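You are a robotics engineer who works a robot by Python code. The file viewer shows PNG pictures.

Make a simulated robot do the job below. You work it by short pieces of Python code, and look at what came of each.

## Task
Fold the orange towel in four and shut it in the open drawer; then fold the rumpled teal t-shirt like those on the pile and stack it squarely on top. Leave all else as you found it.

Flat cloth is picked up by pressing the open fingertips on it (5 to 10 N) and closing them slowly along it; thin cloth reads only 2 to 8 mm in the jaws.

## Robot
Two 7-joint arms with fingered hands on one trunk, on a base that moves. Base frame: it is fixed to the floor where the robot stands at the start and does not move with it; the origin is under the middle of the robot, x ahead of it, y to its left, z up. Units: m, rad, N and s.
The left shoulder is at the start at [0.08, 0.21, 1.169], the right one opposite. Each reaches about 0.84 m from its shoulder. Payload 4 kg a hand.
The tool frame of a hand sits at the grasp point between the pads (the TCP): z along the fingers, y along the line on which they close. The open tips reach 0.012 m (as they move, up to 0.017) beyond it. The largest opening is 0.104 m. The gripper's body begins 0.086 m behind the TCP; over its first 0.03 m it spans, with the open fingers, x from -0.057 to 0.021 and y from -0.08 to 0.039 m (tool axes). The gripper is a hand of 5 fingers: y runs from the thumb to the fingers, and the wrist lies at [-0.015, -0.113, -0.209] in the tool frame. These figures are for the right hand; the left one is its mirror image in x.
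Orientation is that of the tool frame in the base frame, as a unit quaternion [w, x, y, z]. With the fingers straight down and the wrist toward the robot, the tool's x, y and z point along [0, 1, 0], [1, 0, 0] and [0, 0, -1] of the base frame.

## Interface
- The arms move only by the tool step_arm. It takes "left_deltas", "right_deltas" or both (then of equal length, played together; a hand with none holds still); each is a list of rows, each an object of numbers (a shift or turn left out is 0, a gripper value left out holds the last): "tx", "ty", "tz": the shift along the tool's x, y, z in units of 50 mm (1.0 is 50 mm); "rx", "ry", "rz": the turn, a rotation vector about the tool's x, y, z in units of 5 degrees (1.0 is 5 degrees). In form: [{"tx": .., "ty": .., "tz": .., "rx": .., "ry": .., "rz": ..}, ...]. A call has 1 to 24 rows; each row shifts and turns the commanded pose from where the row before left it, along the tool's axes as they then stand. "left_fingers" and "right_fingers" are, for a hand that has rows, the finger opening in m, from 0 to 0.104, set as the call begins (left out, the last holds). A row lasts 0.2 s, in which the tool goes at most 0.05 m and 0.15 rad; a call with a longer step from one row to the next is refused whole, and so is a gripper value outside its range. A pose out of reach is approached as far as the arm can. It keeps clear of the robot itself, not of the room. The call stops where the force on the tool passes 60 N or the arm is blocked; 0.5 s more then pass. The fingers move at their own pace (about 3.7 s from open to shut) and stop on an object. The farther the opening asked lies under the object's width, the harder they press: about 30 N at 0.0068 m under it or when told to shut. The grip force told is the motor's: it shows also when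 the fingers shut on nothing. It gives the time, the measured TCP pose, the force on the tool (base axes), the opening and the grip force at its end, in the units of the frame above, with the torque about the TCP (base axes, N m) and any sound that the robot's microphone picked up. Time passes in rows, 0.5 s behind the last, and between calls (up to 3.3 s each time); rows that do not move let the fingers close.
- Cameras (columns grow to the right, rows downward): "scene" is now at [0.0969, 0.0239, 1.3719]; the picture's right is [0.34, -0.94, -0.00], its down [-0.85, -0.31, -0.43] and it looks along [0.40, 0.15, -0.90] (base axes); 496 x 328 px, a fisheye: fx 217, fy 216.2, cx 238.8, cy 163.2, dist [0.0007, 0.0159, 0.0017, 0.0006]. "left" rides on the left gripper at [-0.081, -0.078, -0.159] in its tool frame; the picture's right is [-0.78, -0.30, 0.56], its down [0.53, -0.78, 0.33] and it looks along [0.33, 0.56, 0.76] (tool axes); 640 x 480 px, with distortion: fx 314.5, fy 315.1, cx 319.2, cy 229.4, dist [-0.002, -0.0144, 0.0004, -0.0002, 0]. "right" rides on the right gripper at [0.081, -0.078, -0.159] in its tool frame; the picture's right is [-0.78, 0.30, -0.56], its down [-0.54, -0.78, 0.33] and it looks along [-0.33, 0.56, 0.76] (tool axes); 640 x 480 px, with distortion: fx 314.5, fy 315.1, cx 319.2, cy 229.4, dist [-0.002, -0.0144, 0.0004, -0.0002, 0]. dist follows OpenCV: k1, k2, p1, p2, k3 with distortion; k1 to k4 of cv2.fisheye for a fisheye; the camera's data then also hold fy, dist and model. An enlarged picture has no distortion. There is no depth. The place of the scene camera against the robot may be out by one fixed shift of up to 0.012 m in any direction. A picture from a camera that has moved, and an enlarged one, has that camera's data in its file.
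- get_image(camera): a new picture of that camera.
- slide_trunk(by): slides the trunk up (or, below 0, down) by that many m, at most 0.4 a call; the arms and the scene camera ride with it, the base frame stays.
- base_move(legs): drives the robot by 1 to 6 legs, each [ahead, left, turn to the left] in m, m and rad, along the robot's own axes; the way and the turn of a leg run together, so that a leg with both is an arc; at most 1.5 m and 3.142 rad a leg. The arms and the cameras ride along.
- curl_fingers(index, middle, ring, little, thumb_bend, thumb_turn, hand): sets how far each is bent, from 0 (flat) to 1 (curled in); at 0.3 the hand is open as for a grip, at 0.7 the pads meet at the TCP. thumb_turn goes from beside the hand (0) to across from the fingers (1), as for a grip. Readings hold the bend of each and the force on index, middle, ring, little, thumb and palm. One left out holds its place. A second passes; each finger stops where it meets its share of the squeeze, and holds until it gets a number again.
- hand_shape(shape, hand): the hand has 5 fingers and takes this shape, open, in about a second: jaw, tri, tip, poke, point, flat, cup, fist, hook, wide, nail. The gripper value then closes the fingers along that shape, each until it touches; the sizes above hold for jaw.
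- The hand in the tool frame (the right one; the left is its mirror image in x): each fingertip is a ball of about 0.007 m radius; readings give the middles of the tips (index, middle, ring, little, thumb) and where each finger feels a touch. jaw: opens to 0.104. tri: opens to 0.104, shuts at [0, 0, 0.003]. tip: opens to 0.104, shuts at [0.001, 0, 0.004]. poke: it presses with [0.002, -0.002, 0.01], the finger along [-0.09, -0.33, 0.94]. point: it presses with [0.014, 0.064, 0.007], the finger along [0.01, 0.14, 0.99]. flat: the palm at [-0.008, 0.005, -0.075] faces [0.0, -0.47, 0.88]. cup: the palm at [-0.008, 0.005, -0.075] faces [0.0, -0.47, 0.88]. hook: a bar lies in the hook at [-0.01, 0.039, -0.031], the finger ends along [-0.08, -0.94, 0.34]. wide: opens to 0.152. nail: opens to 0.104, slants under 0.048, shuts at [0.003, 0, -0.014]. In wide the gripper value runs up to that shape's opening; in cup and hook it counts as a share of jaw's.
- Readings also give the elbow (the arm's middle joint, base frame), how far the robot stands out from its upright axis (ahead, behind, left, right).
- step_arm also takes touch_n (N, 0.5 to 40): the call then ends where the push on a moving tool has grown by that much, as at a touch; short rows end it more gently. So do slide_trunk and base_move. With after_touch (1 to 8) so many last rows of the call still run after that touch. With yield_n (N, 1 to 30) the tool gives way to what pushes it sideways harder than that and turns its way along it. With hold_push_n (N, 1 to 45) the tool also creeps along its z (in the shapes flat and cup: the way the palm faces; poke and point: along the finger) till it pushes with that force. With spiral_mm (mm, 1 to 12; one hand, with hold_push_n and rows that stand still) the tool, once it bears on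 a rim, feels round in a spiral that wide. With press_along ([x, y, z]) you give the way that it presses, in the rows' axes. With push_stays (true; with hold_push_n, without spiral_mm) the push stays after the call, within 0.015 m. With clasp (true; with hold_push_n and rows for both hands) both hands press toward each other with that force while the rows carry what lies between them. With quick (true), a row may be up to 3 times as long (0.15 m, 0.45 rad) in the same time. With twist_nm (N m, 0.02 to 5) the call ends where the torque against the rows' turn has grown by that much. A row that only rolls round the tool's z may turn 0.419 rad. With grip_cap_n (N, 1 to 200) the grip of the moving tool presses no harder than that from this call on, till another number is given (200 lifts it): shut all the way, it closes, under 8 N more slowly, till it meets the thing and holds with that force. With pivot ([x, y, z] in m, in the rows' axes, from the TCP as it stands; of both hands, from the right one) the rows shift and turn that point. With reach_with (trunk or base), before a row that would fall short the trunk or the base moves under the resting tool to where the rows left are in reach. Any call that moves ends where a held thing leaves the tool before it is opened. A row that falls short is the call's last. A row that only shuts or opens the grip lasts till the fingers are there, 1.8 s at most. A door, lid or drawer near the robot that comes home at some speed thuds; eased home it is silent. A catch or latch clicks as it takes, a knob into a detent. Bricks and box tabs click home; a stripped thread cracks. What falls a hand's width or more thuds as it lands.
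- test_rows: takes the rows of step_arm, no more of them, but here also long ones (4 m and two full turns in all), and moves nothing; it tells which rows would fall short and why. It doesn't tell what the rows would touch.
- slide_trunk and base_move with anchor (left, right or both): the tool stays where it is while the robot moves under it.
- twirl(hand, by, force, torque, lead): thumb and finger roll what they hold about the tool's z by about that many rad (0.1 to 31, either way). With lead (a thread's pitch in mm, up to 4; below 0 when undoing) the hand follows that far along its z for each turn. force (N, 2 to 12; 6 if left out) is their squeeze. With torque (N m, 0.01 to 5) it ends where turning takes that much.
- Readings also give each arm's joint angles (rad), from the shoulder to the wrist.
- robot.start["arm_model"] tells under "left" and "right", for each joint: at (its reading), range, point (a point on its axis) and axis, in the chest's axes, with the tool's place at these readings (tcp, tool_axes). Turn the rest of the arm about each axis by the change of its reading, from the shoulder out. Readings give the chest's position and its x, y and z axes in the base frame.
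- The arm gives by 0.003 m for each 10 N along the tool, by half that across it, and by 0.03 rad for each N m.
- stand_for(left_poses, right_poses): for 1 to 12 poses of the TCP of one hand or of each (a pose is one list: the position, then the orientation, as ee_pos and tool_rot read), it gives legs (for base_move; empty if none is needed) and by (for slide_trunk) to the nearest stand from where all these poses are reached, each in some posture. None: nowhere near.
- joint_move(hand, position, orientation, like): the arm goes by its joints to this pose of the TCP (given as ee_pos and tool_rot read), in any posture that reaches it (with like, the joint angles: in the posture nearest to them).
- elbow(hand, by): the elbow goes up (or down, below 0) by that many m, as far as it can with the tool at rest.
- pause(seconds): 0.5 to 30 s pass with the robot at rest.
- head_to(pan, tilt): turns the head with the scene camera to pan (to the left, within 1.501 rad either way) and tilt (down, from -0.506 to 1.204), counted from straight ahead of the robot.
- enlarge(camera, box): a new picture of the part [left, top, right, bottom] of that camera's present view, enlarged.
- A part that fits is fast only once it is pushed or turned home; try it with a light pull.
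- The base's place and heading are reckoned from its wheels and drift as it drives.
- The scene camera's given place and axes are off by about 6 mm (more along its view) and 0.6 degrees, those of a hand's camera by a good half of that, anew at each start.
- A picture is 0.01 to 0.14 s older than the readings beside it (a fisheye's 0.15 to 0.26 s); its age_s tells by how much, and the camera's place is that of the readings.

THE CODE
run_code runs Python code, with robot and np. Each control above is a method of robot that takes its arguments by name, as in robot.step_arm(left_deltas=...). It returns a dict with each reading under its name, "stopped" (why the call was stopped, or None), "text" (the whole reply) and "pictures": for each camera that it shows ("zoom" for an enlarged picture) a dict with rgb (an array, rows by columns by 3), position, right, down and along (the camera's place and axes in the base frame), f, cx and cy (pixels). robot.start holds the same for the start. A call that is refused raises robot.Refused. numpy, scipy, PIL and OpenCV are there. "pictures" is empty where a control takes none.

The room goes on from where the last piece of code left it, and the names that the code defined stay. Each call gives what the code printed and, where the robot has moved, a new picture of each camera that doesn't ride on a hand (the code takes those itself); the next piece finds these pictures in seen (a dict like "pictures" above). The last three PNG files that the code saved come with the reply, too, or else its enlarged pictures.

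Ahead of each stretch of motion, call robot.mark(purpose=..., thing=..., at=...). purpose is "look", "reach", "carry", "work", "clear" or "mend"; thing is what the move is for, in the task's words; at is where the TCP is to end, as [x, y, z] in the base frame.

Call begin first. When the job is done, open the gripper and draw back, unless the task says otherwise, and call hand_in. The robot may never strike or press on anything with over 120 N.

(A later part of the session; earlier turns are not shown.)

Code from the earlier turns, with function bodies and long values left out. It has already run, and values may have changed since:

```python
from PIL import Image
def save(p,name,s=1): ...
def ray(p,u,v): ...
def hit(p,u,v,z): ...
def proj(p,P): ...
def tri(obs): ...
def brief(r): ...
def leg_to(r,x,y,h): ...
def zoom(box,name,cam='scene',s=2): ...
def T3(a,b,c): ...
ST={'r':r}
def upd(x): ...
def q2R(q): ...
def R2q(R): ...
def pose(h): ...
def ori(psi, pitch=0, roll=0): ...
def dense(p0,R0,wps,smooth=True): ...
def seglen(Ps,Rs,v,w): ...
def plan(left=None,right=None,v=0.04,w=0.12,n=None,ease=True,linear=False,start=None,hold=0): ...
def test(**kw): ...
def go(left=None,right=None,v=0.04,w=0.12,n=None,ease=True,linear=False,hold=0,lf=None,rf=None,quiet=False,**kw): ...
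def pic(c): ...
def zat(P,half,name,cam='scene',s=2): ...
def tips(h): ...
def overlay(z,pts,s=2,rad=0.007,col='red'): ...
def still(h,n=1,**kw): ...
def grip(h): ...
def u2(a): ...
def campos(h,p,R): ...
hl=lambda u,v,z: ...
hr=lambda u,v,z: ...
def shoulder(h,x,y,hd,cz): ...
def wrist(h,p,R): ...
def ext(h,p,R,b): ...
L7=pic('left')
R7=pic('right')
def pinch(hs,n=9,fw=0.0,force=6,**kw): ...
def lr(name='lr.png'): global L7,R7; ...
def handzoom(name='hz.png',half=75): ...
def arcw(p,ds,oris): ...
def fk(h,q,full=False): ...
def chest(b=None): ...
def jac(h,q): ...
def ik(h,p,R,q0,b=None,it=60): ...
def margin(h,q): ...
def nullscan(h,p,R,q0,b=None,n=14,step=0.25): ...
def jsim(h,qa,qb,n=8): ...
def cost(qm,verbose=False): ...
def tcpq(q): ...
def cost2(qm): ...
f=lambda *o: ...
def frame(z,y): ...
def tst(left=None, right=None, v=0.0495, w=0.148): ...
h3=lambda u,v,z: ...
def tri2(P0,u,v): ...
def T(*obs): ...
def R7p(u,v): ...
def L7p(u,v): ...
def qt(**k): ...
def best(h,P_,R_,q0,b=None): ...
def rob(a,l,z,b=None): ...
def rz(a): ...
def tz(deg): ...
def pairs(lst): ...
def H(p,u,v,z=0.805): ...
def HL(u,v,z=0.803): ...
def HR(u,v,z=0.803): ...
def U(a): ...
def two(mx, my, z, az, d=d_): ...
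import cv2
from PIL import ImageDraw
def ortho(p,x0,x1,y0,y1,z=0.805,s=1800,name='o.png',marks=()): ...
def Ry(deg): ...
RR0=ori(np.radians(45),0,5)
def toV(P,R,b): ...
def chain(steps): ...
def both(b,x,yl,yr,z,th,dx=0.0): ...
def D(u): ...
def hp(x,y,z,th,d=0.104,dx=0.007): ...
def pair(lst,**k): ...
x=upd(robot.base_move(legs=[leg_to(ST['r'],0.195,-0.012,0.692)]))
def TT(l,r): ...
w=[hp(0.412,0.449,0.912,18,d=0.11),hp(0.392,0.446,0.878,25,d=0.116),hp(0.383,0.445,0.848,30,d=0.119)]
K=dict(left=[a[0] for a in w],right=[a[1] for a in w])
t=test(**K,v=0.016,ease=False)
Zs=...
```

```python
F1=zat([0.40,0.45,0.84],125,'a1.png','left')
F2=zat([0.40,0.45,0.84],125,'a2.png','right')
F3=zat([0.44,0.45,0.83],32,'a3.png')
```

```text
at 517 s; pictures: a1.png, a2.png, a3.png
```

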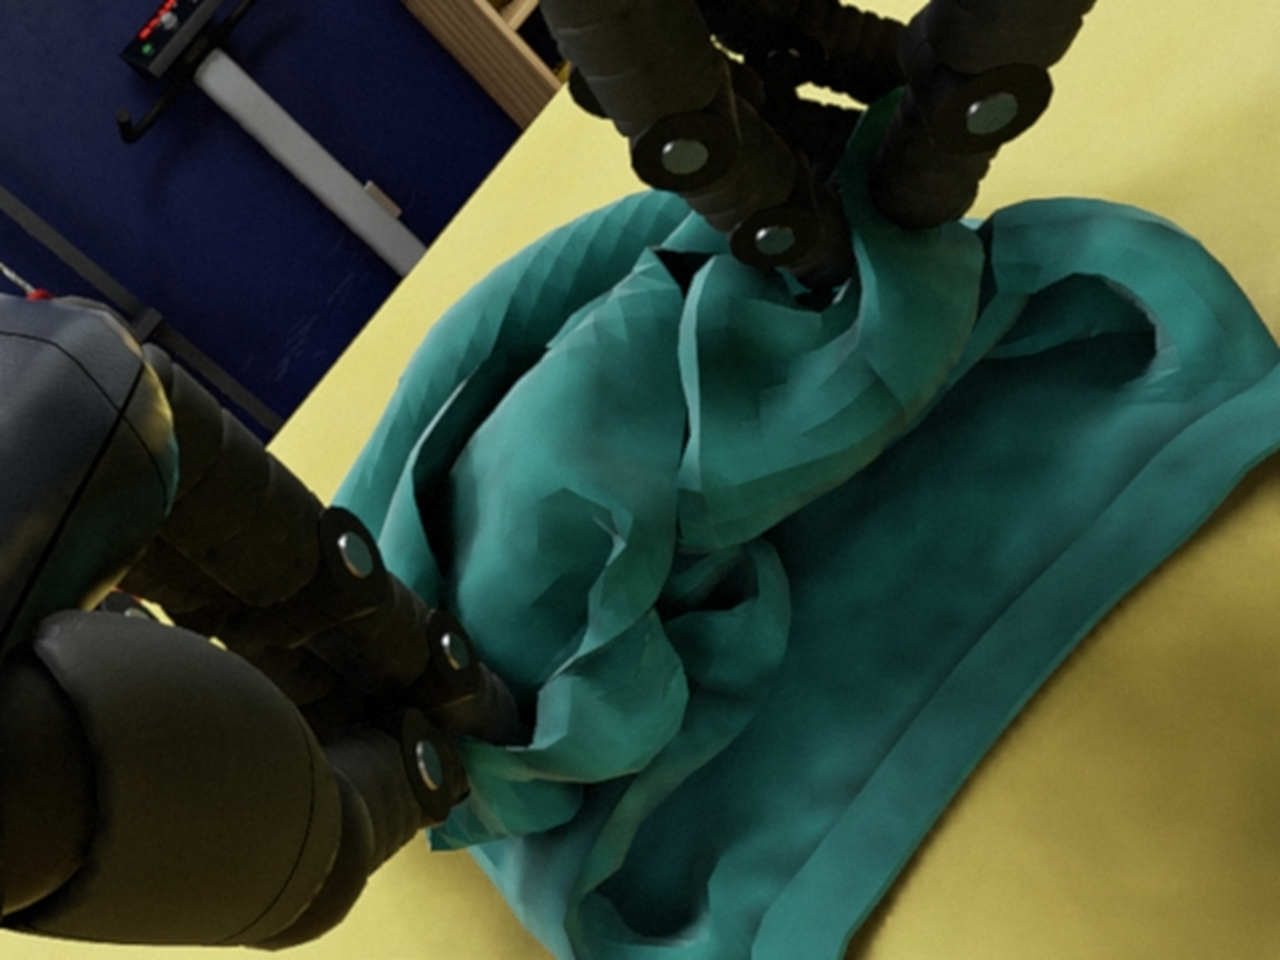

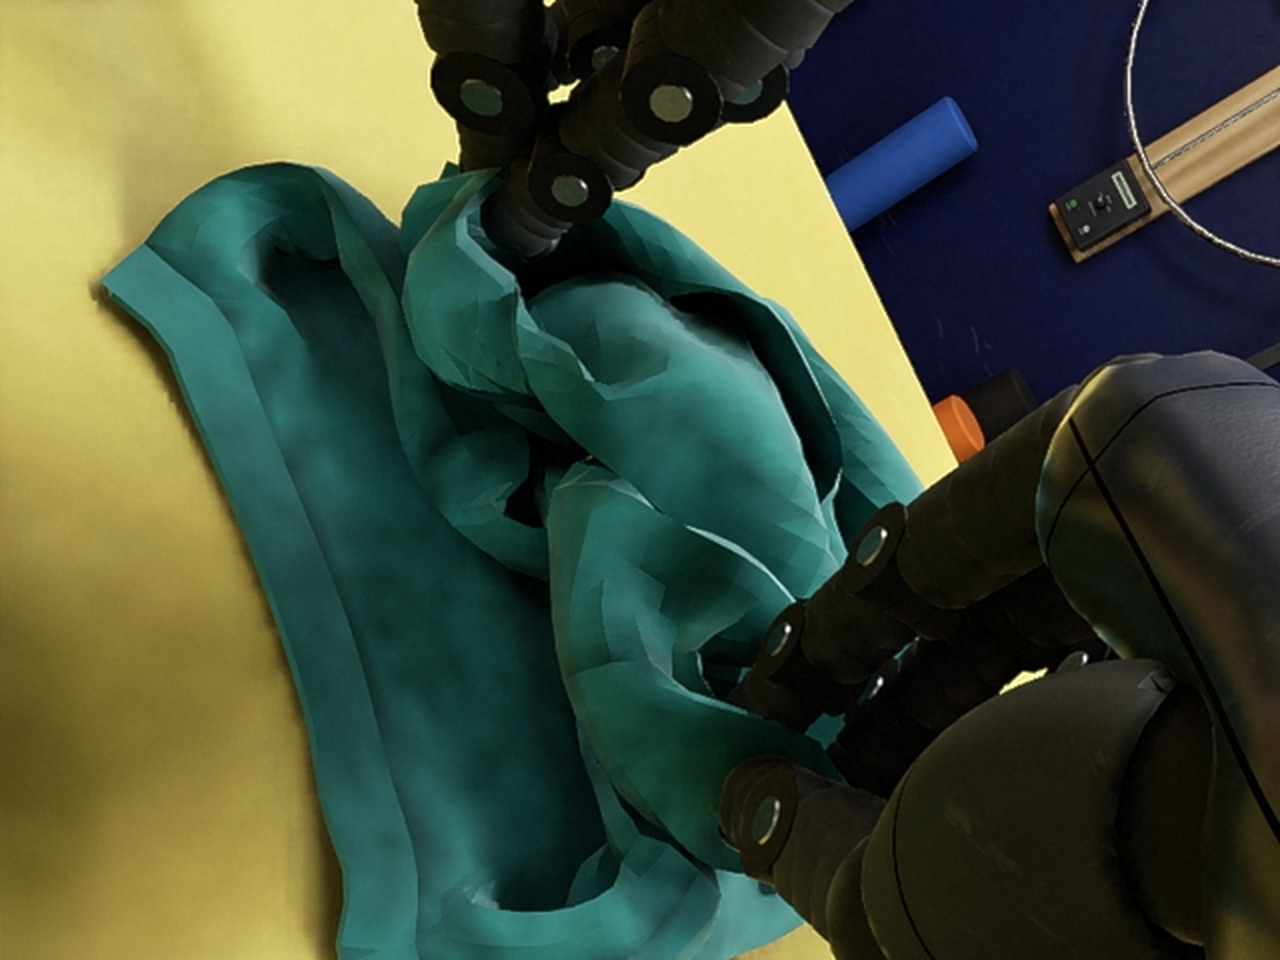

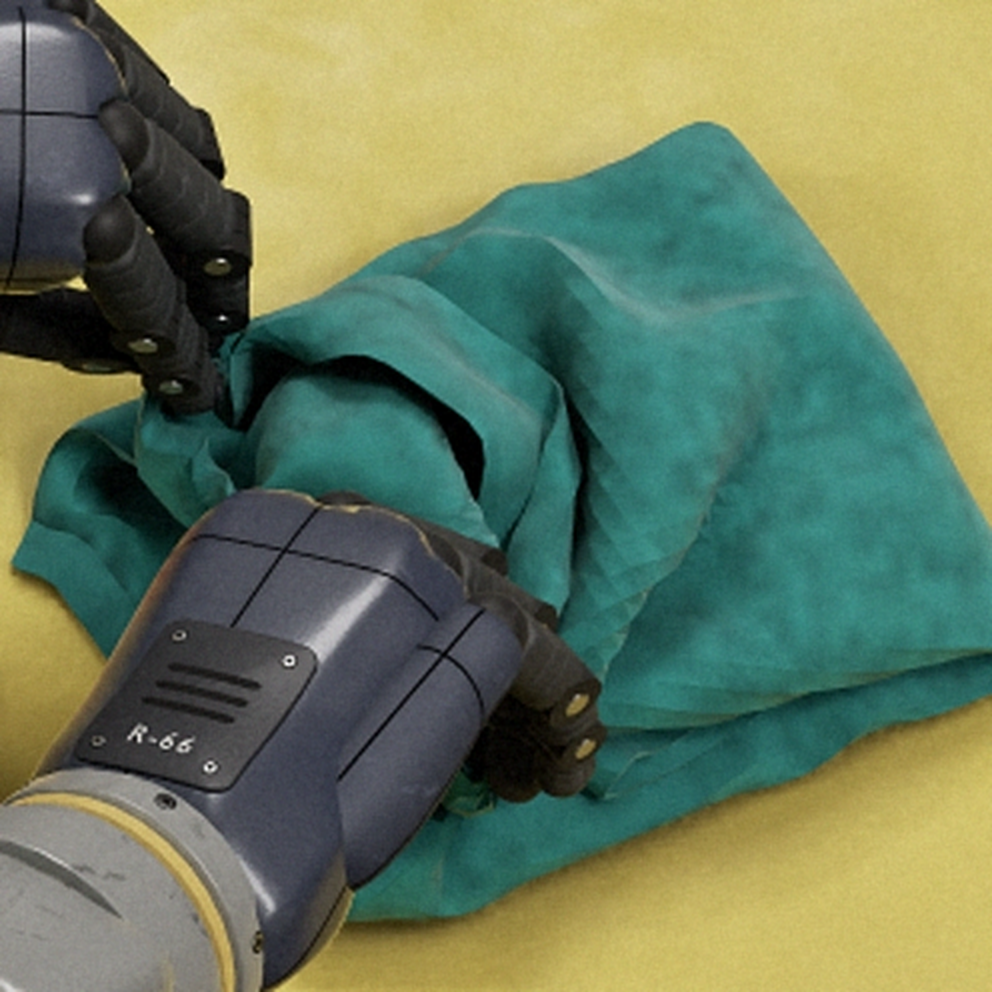

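```python
print('fold corners',H(Zs,741,535,0.81),H(Zs,583,287,0.82))
w=[hp(0.378,0.445,0.857,35,d=0.132),hp(0.366,0.445,0.86,40,d=0.143)]
K=dict(left=[a[0] for a in w],right=[a[1] for a in w])
for h,a in zip(('left','right'),w[-1]): print(h,'cam',campos(h,*a).round(3),'wrist',wrist(h,*a).round(3))
t=test(**K,v=0.008,w=0.05,ease=False)
if 'every row is in reach' in t['text']:
    go(**K,v=0.008,w=0.05,ease=False)
    lr(); Zs=zat([0.44,0.44,0.82],50,'z.png')
    print(ST['r']['left_joint angles'],ST['r']['right_joint angles'],ST['r']['left_elbow'],ST['r']['right_elbow'])
```

```text
fold corners [0.548 0.368 0.81 ] [0.543 0.54  0.82 ]
left cam [0.182 0.484 0.924] wrist [0.159 0.59  0.959]
right cam [0.185 0.366 0.921] wrist [0.193 0.27  0.982]
4 rows: every row is in reach
left fingertips at the last pose, as now bent (base frame): [[0.365, 0.508, 0.858], [0.371, 0.524, 0.859], [0.371, 0.541, 0.865], [0.37, 0.556, 0.879], [0.365, 0.519, 0.86]]
right fingertips at the last pose, as now bent (base frame): [[0.376, 0.387, 0.859], [0.384, 0.37, 0.866], [0.386, 0.355, 0.872], [0.389, 0.345, 0.887], [0.367, 0.373, 0.858]]
{'t': 519.0, 'stopped': None, 'left_ee_pos': [0.3624, 0.5163, 0.8605], 'left_ft_force': [0.6, -0.6, -2.2], 'left_opening': 0.0, 'right_ee_pos': [0.3694, 0.3734, 0.8602], 'right_ft_force': [-0.7, -1.4, -1.5], 'right_opening': 0.0007, 'robot x, y, heading': [0.1951, -0.0157, 0.704]}
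  > left joints allow a turn about the tool's z of: [1.396, -0.349]
  > right joints allow a turn about the tool's z of: [0.0, -2.793]
left err [-0.0001 -0.0002  0.0005] roterr 0.1 rows 4
right err [-0.0001 -0.0001  0.0002] roterr 0.5 rows 4
[0.929, 0.393, -0.257, 0.939, 1.37, -1.646, -2.035] [-1.21, 0.565, -0.286, 0.778, -1.045, -1.489, 1.367] [0.111, 0.295, 1.016] [0.349, 0.016, 1.037]
at 519 s; pictures: scene, lr.png, z.png
```

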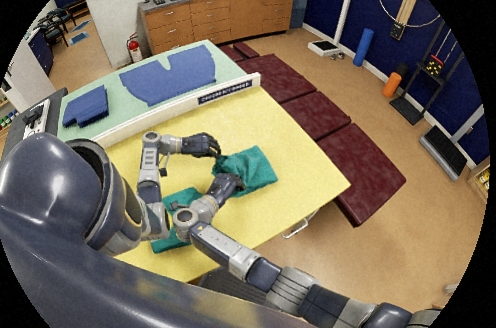

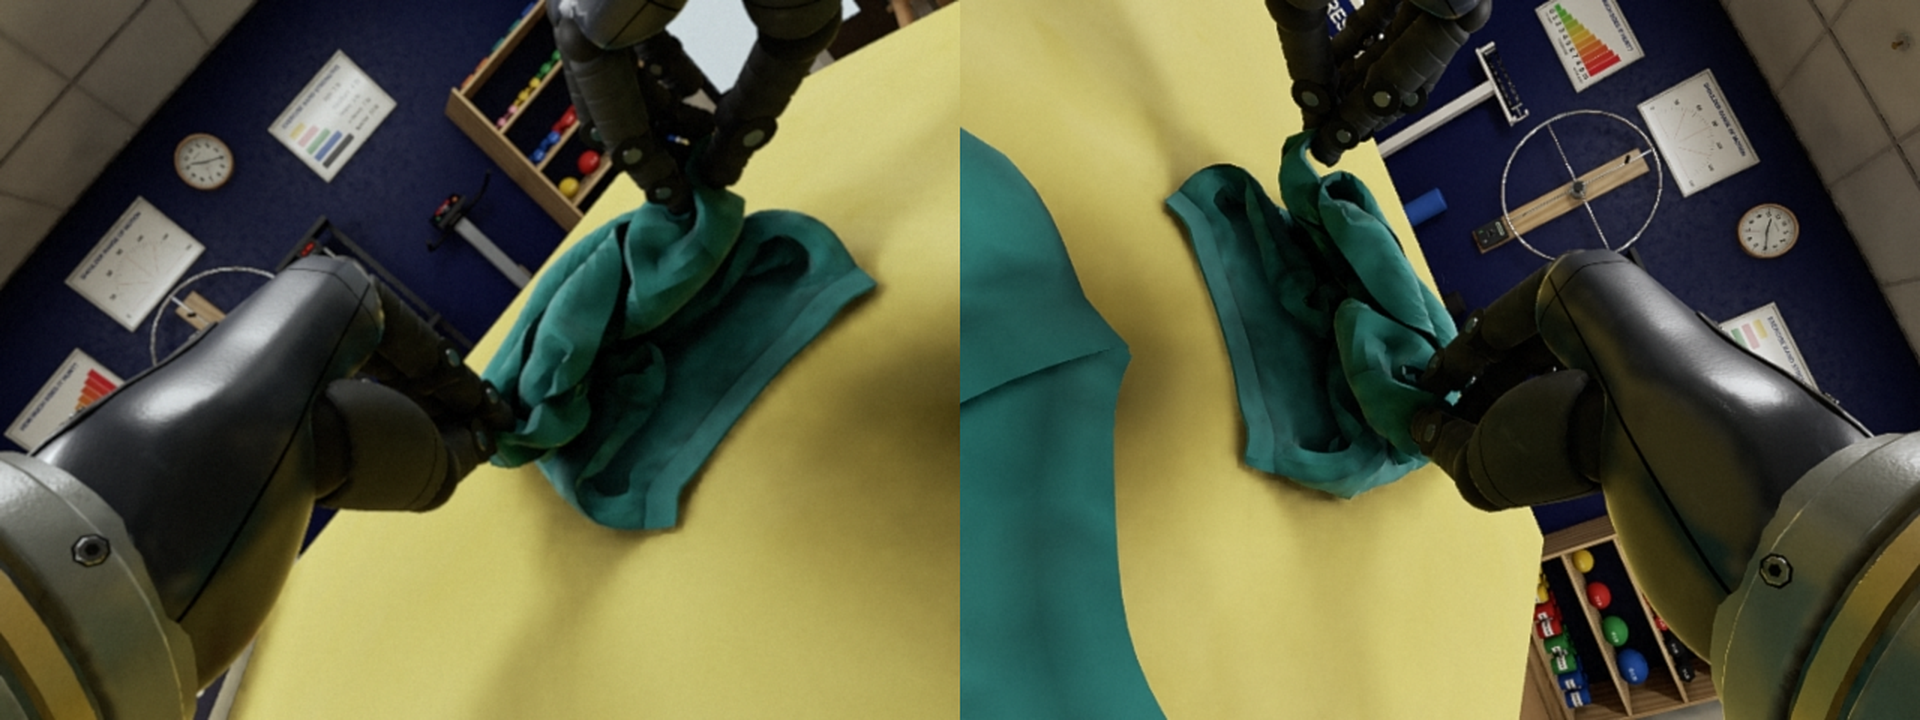

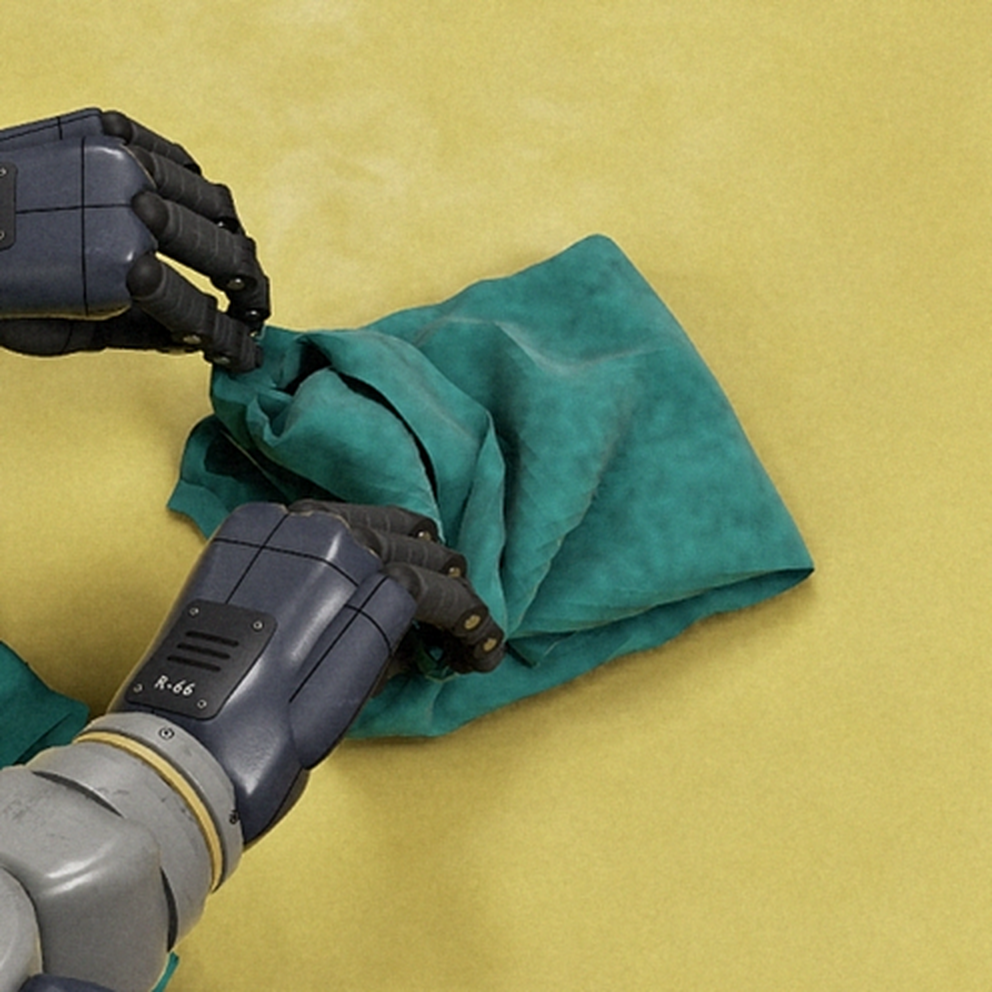

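```python
print('fold corners',H(Zs,813,570,0.81),H(Zs,598,236,0.82))
w=[hp(0.36,0.445,0.875,36,d=0.146),hp(0.355,0.445,0.92,8,d=0.15)]
K=dict(left=[a[0] for a in w],right=[a[1] for a in w])
t=test(**K,v=0.02,w=0.1)
if 'every row is in reach' in t['text']:
    robot.mark(purpose='clear',thing='teal t-shirt (hem)',at=[0.355,0.445,0.92])
    still(['left','right'],3,left_fingers=0.03,right_fingers=0.03)
    go(**K,v=0.02,w=0.1)
    lr(); Zs=zat([0.44,0.44,0.82],50,'z.png')
```

```text
fold corners [0.539 0.364 0.81 ] [0.532 0.537 0.82 ]
8 rows: every row is in reach
left fingertips at the last pose, as now bent (base frame): [[0.353, 0.512, 0.917], [0.358, 0.528, 0.914], [0.361, 0.545, 0.919], [0.368, 0.559, 0.932], [0.353, 0.522, 0.919]]
right fingertips at the last pose, as now bent (base frame): [[0.364, 0.383, 0.915], [0.374, 0.367, 0.916], [0.379, 0.352, 0.92], [0.389, 0.341, 0.932], [0.355, 0.369, 0.92]]
{'t': 520.9, 'stopped': None, 'left_ee_pos': [0.3631, 0.5165, 0.8609], 'left_ft_force': [0.1, -0.4, -2.2], 'left_opening': 0.0304, 'right_ee_pos': [0.3698, 0.3732, 0.8599], 'right_ft_force': [-1.4, -2.2, -2.0], 'right_opening': 0.0292, 'robot x, y, heading': [0.1951, -0.0157, 0.704]}
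  > left joints allow a turn about the tool's z of: [1.396, -0.175]
  > right joints allow a turn about the tool's z of: [0.0, -2.793]
{'t': 522.9, 'stopped': None, 'left_ee_pos': [0.3514, 0.5201, 0.9199], 'left_ft_force': [-1.7, -0.1, -0.1], 'left_opening': 0.0304, 'right_ee_pos': [0.358, 0.3696, 0.92], 'right_ft_force': [-0.5, -0.8, -0.1], 'right_opening': 0.0292, 'robot x, y, heading': [0.1951, -0.0157, 0.704]}
  > left joints allow a turn about the tool's z of: [2.094, -2.793]
  > right joints allow a turn about the tool's z of: [1.745, -3.316]
left err [-0.0001  0.0001 -0.0001] roterr 0.1 rows 8
right err [-0.0005 -0.0004  0.    ] roterr 0.3 rows 8
at 523 s; pictures: scene, lr.png, z.png
```

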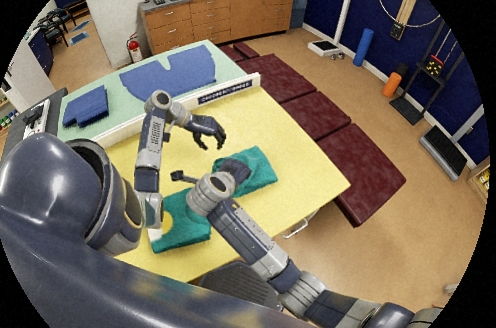

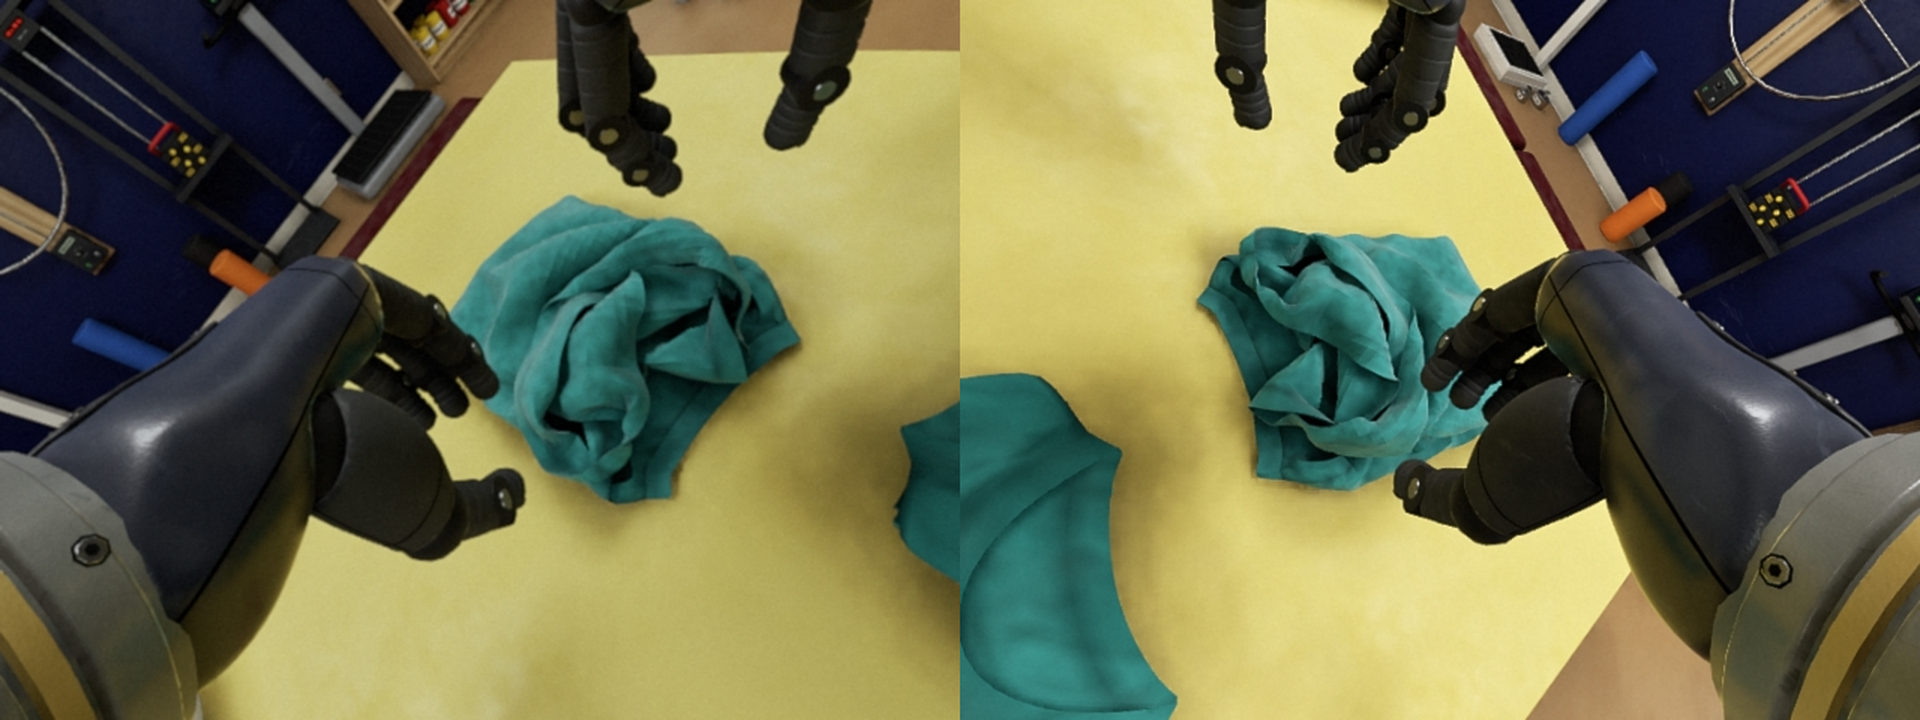

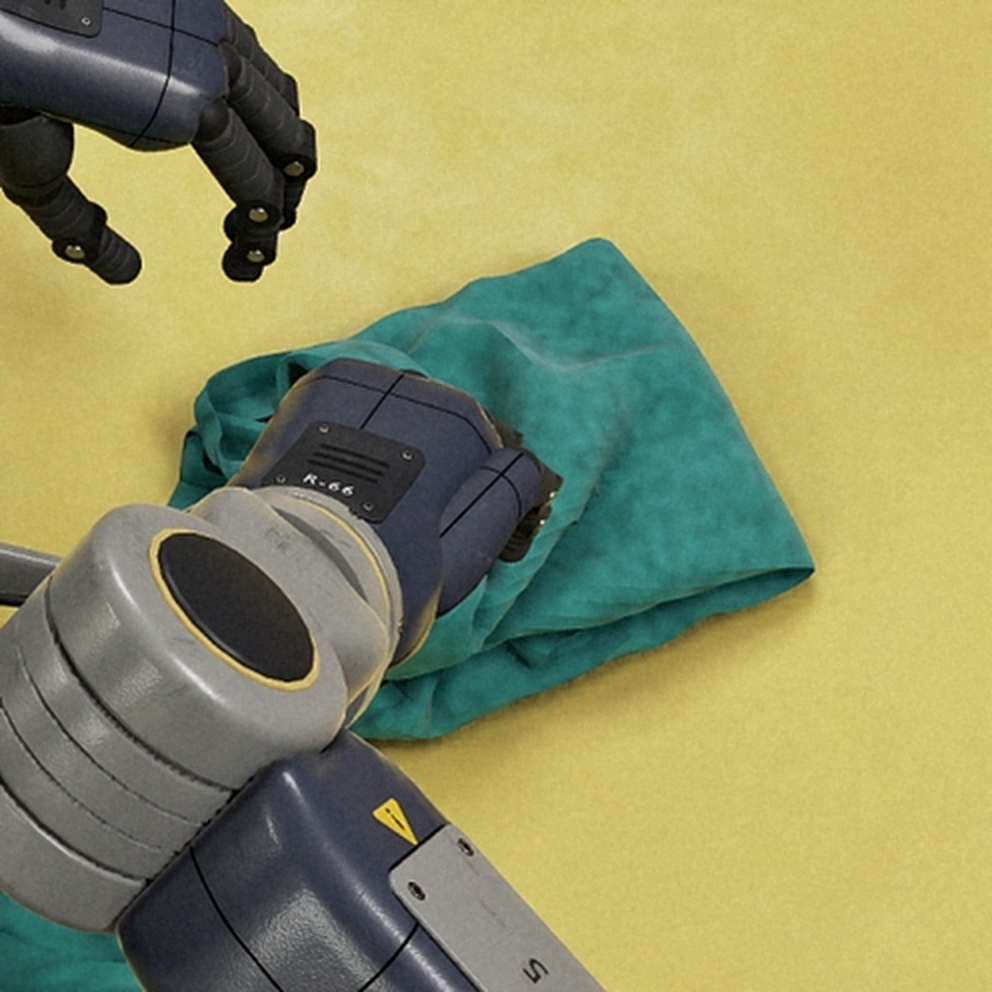

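```python
G1=zat([0.41,0.45,0.83],120,'a1.png','left')
G2=zat([0.41,0.45,0.83],120,'a2.png','right')
# plane-sweep stereo in the base frame
def sweep(views,x0,x1,y0,y1,zs,s=1000,win=9):
    W=int((x1-x0)*s);Hh=int((y1-y0)*s)
    X,Y=np.meshgrid(x0+np.arange(W)/s,y1-np.arange(Hh)/s)
    gs=[cv2.cvtColor(v['rgb'],cv2.COLOR_RGB2GRAY).astype('f4') for v in views]
    C=[];I=[]
    for z in zs:
        ims=[]
        for v,g in zip(views,gs):
            uv=proj(v,np.c_[X.ravel(),Y.ravel(),np.full(X.size,z)])
            ims.append(cv2.remap(g,uv[:,0].reshape(Hh,W).astype('f4'),uv[:,1].reshape(Hh,W).astype('f4'),cv2.INTER_LINEAR))
        a,b=ims[:2]; f=lambda m:cv2.GaussianBlur(m,(0,0),win/2)
        ma,mb=f(a),f(b); ncc=(f(a*b)-ma*mb)/np.sqrt(np.maximum(f(a*a)-ma*ma,1)*np.maximum(f(b*b)-mb*mb,1))
        C.append(ncc);I.append(a)
    C=np.array(C); return C,np.array(I),X,Y
zs=np.arange(0.798,0.88,0.002)
C,I,X,Y=sweep([G1,G2],0.31,0.57,0.34,0.56,zs)
k=C.argmax(0); Z=zs[k]; conf=C.max(0)
col=cv2.applyColorMap(np.clip((Z-0.798)/0.08*255,0,255).astype('u1'),cv2.COLORMAP_JET)[:,:,::-1].copy(); col[conf<0.5]=0
tex=np.take_along_axis(I,k[None],0)[0]; tex=np.repeat(np.clip(tex*1.6,0,255).astype('u1')[:,:,None],3,2)
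im=Image.fromarray(np.hstack([col,tex])).resize((col.shape[1]*6,col.shape[0]*3),Image.BILINEAR); d=ImageDraw.Draw(im)
for off in (0,col.shape[1]*3):
    for xx in np.arange(0.35,0.57,0.05): d.line([(off+(xx-0.31)*3000,0),(off+(xx-0.31)*3000,10)],fill='white'); d.text((off+(xx-0.31)*3000,12),f'{xx:.2f}',fill='white')
    for yy in np.arange(0.35,0.56,0.05): d.line([(off,(0.56-yy)*3000),(off+10,(0.56-yy)*3000)],fill='white'); d.text((off+12,(0.56-yy)*3000),f'{yy:.2f}',fill='white')
im.save('a3.png')
```

```text
at 523 s; pictures: a1.png, a2.png, a3.png
```

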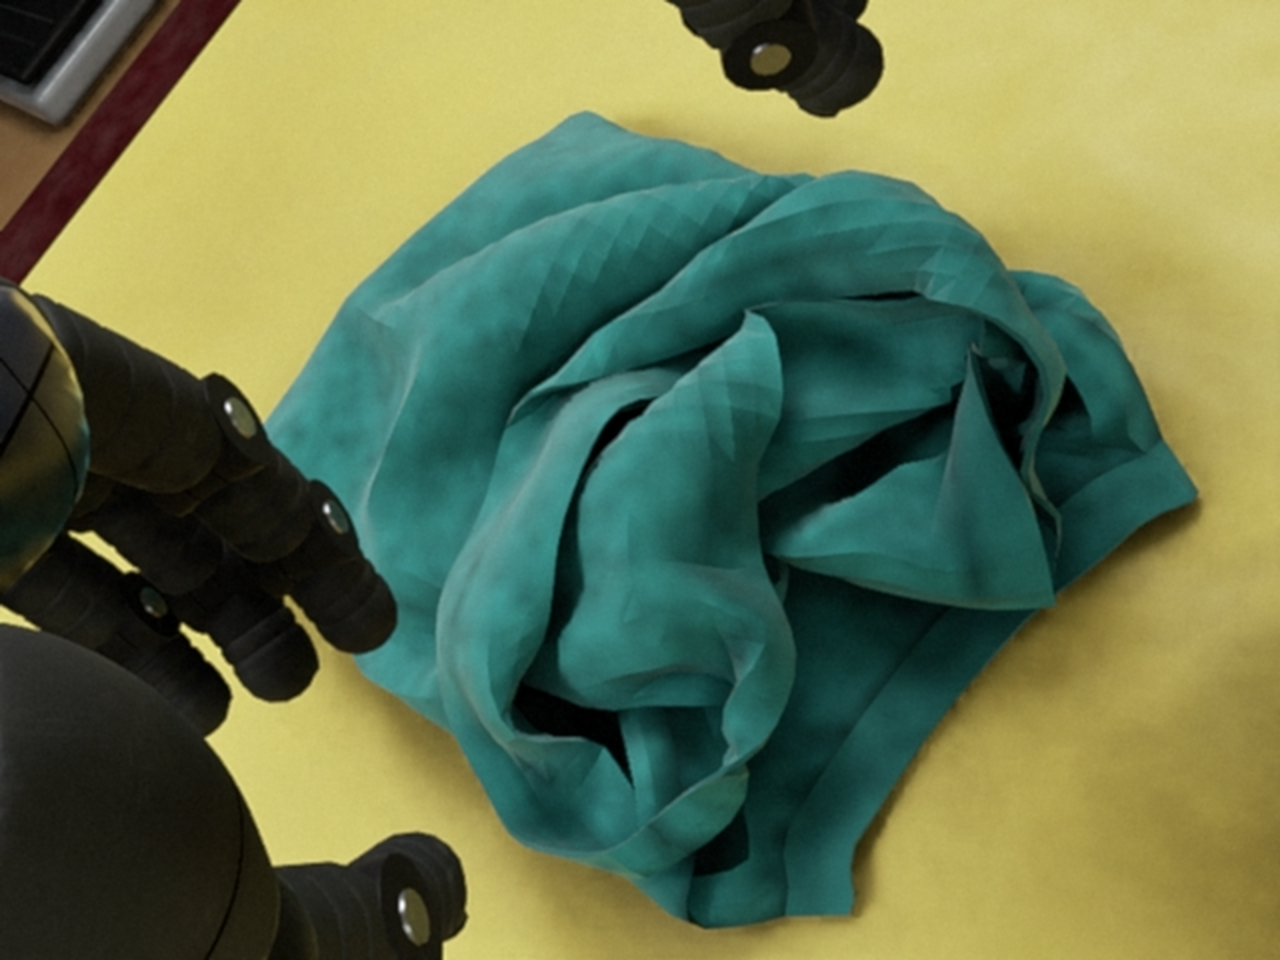

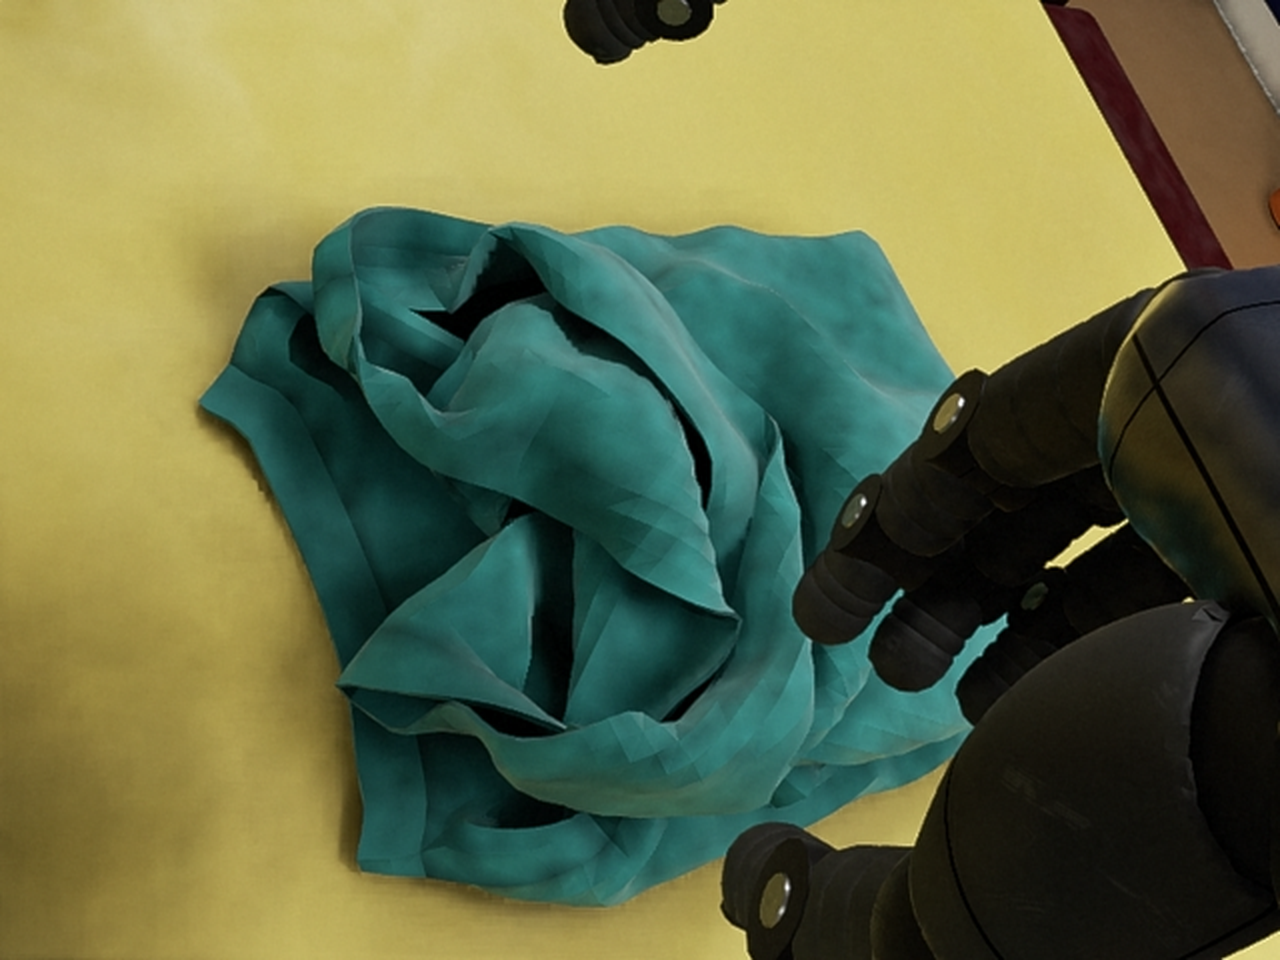

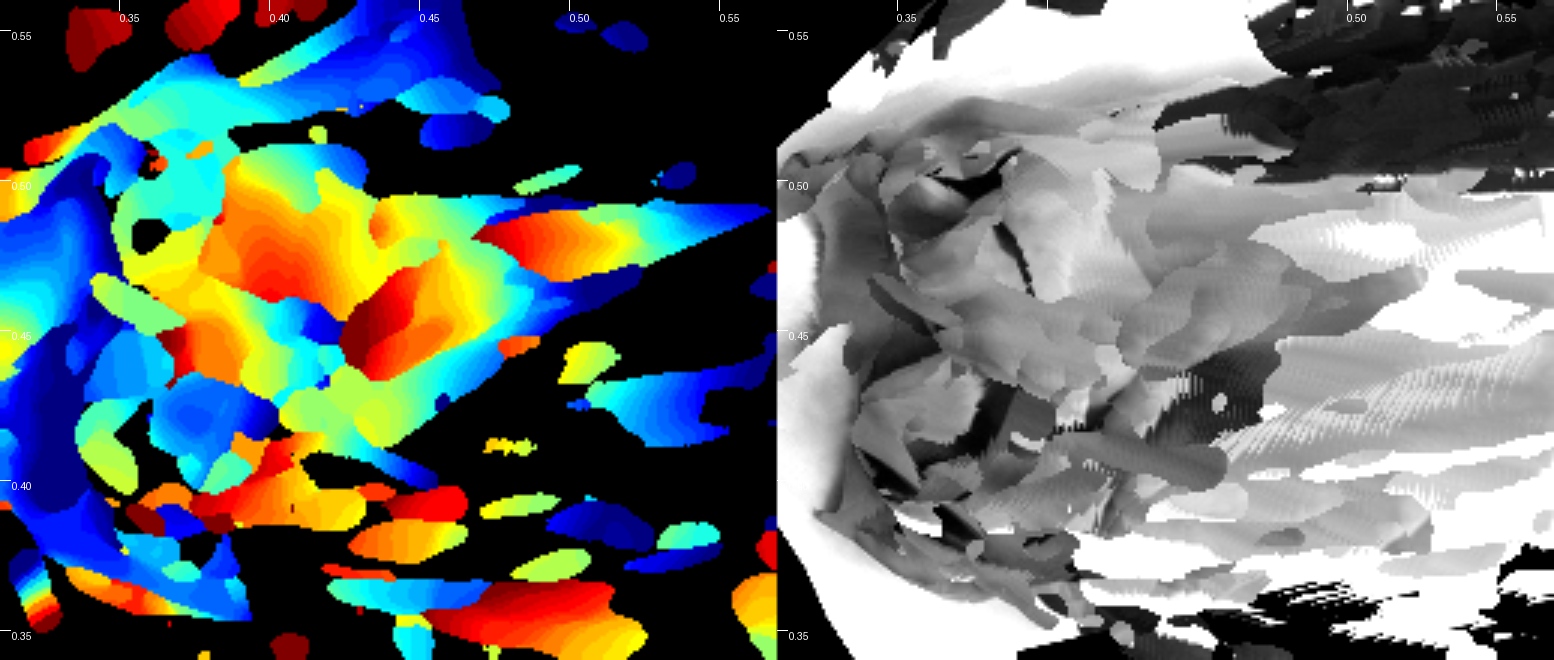

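```python
for nm,a,b in [('near tip',(1053,603),(338,686)),('near tip2',(973,345),(565,728)),('back hem tip',(748,310),(740,618)),('front crease',(508,425),(768,412)),
               ('front far',(512,742),(497,228)),('notch',(630,780),(412,310)),('far seam',(748,770),(350,365)),('front near kink',(915,290),(640,712)),
               ('dome far',(565,670),(545,302)),('dome kink',(730,690),(440,412)),('gap end',(645,400),(707,505)),('gap2',(850,297),(715,680)),('collar far',(853,913),(200,403)),('collar near',(1197,495),(360,868)),
               ('flap root',(765,555),(525,513)),('ridge',(395,325),(790,330))]:
    print(nm,T((G1,*a),(G2,*b)))
print(G1['position'],G2['position'])
```

```text
near tip (array([0.3286, 0.4215, 0.816 ]), [0.0013, 0.0013])
near tip2 (array([0.3567, 0.395 , 0.8497]), [0.0005, 0.0005])
back hem tip (array([0.4053, 0.4076, 0.8495]), [0.0012, 0.0012])
front crease (array([0.4402, 0.4582, 0.8464]), [0.0013, 0.0013])
front far (array([0.3826, 0.5123, 0.8447]), [0.0023, 0.0023])
notch (array([0.366 , 0.5022, 0.8262]), [0.0019, 0.0019])
far seam (array([0.3438, 0.4846, 0.8344]), [0.0015, 0.0015])
front near kink (array([0.3694, 0.3927, 0.8572]), [0.0007, 0.0007])
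dome far (array([0.3877, 0.4934, 0.8425]), [0.0038, 0.0038])
dome kink (array([0.3616, 0.4741, 0.8292]), [0.0026, 0.0026])
gap end (array([0.411 , 0.4361, 0.8476]), [0.0003, 0.0003])
gap2 (array([0.389 , 0.3955, 0.8509]), [0.0033, 0.0033])
collar far (array([0.3219, 0.4925, 0.806 ]), [0.0017, 0.0017])
collar near (array([0.3256, 0.3861, 0.8063]), [0.0014, 0.0014])
flap root (array([0.3741, 0.4471, 0.8302]), [0.0013, 0.0013])
ridge (array([0.4249, 0.4608, 0.894 ]), [0.0091, 0.0091])
[0.2321 0.4873 1.07  ] [0.2321 0.3609 1.0682]
at 523 s; pictures: none, as the robot has not moved
```

```python
RLm=ori(np.radians(2),0,-3)
Lg=np.array([0.400,0.450,0.847])
Lw=[(np.array([0.385,0.475,0.915]),ori(np.radians(-6),3,-4)),(Lg+[0,0,0.042],RLm)]
Rw=[(np.array([0.362,0.31,0.925]),Ry(5)@RR0),(np.array([0.365,0.295,0.925]),Ry(4)@RR0)]
t=test(left=Lw+[(Lg,RLm),(np.array([0.38,0.448,0.853]),Ry(12)@RLm),(np.array([0.35,0.446,0.842]),Ry(25)@RLm)],right=Rw+[Rw[-1]]*3,v=0.02,w=0.1)
if 'every row is in reach' in t['text']:
    robot.mark(purpose='mend',thing='teal t-shirt (rumpled hem)',at=Lg.tolist())
    go(left=Lw,right=Rw,v=0.025,w=0.1,lf=0.06)
    lr(); G3=zat([0.40,0.45,0.85],100,'a1.png','left'); G4=zat([0.40,0.45,0.85],100,'a2.png','right')
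    print(tips('left').round(3))
```

```text
13 rows: every row is in reach
left fingertips at the last pose, as now bent (base frame): [[0.372, 0.44, 0.848], [0.371, 0.457, 0.848], [0.371, 0.473, 0.849], [0.367, 0.489, 0.861], [0.33, 0.445, 0.829]]
right fingertips at the last pose, as now bent (base frame): [[0.376, 0.315, 0.922], [0.389, 0.304, 0.922], [0.4, 0.291, 0.925], [0.412, 0.282, 0.936], [0.348, 0.279, 0.921]]
{'t': 524.6, 'stopped': None, 'left_ee_pos': [0.3999, 0.4501, 0.8889], 'left_ft_force': [-1.1, -0.8, 1.2], 'left_opening': 0.0575, 'right_ee_pos': [0.3651, 0.2954, 0.925], 'right_ft_force': [-1.3, 2.1, 1.0], 'right_opening': 0.0292, 'robot x, y, heading': [0.1951, -0.0157, 0.704]}
  > left joints allow a turn about the tool's z of: [2.793, -2.269]
  > right joints allow a turn about the tool's z of: [2.443, -4.363]
left err [-0.0001  0.0001 -0.0001] roterr 0.1 rows 6
right err [0.0001 0.0004 0.    ] roterr 0.1 rows 6
[[0.437 0.445 0.885]
 [0.437 0.462 0.885]
 [0.437 0.478 0.886]
 [0.438 0.494 0.899]
 [0.362 0.449 0.885]]
at 525 s; pictures: scene, lr.png, a1.png, a2.png
```

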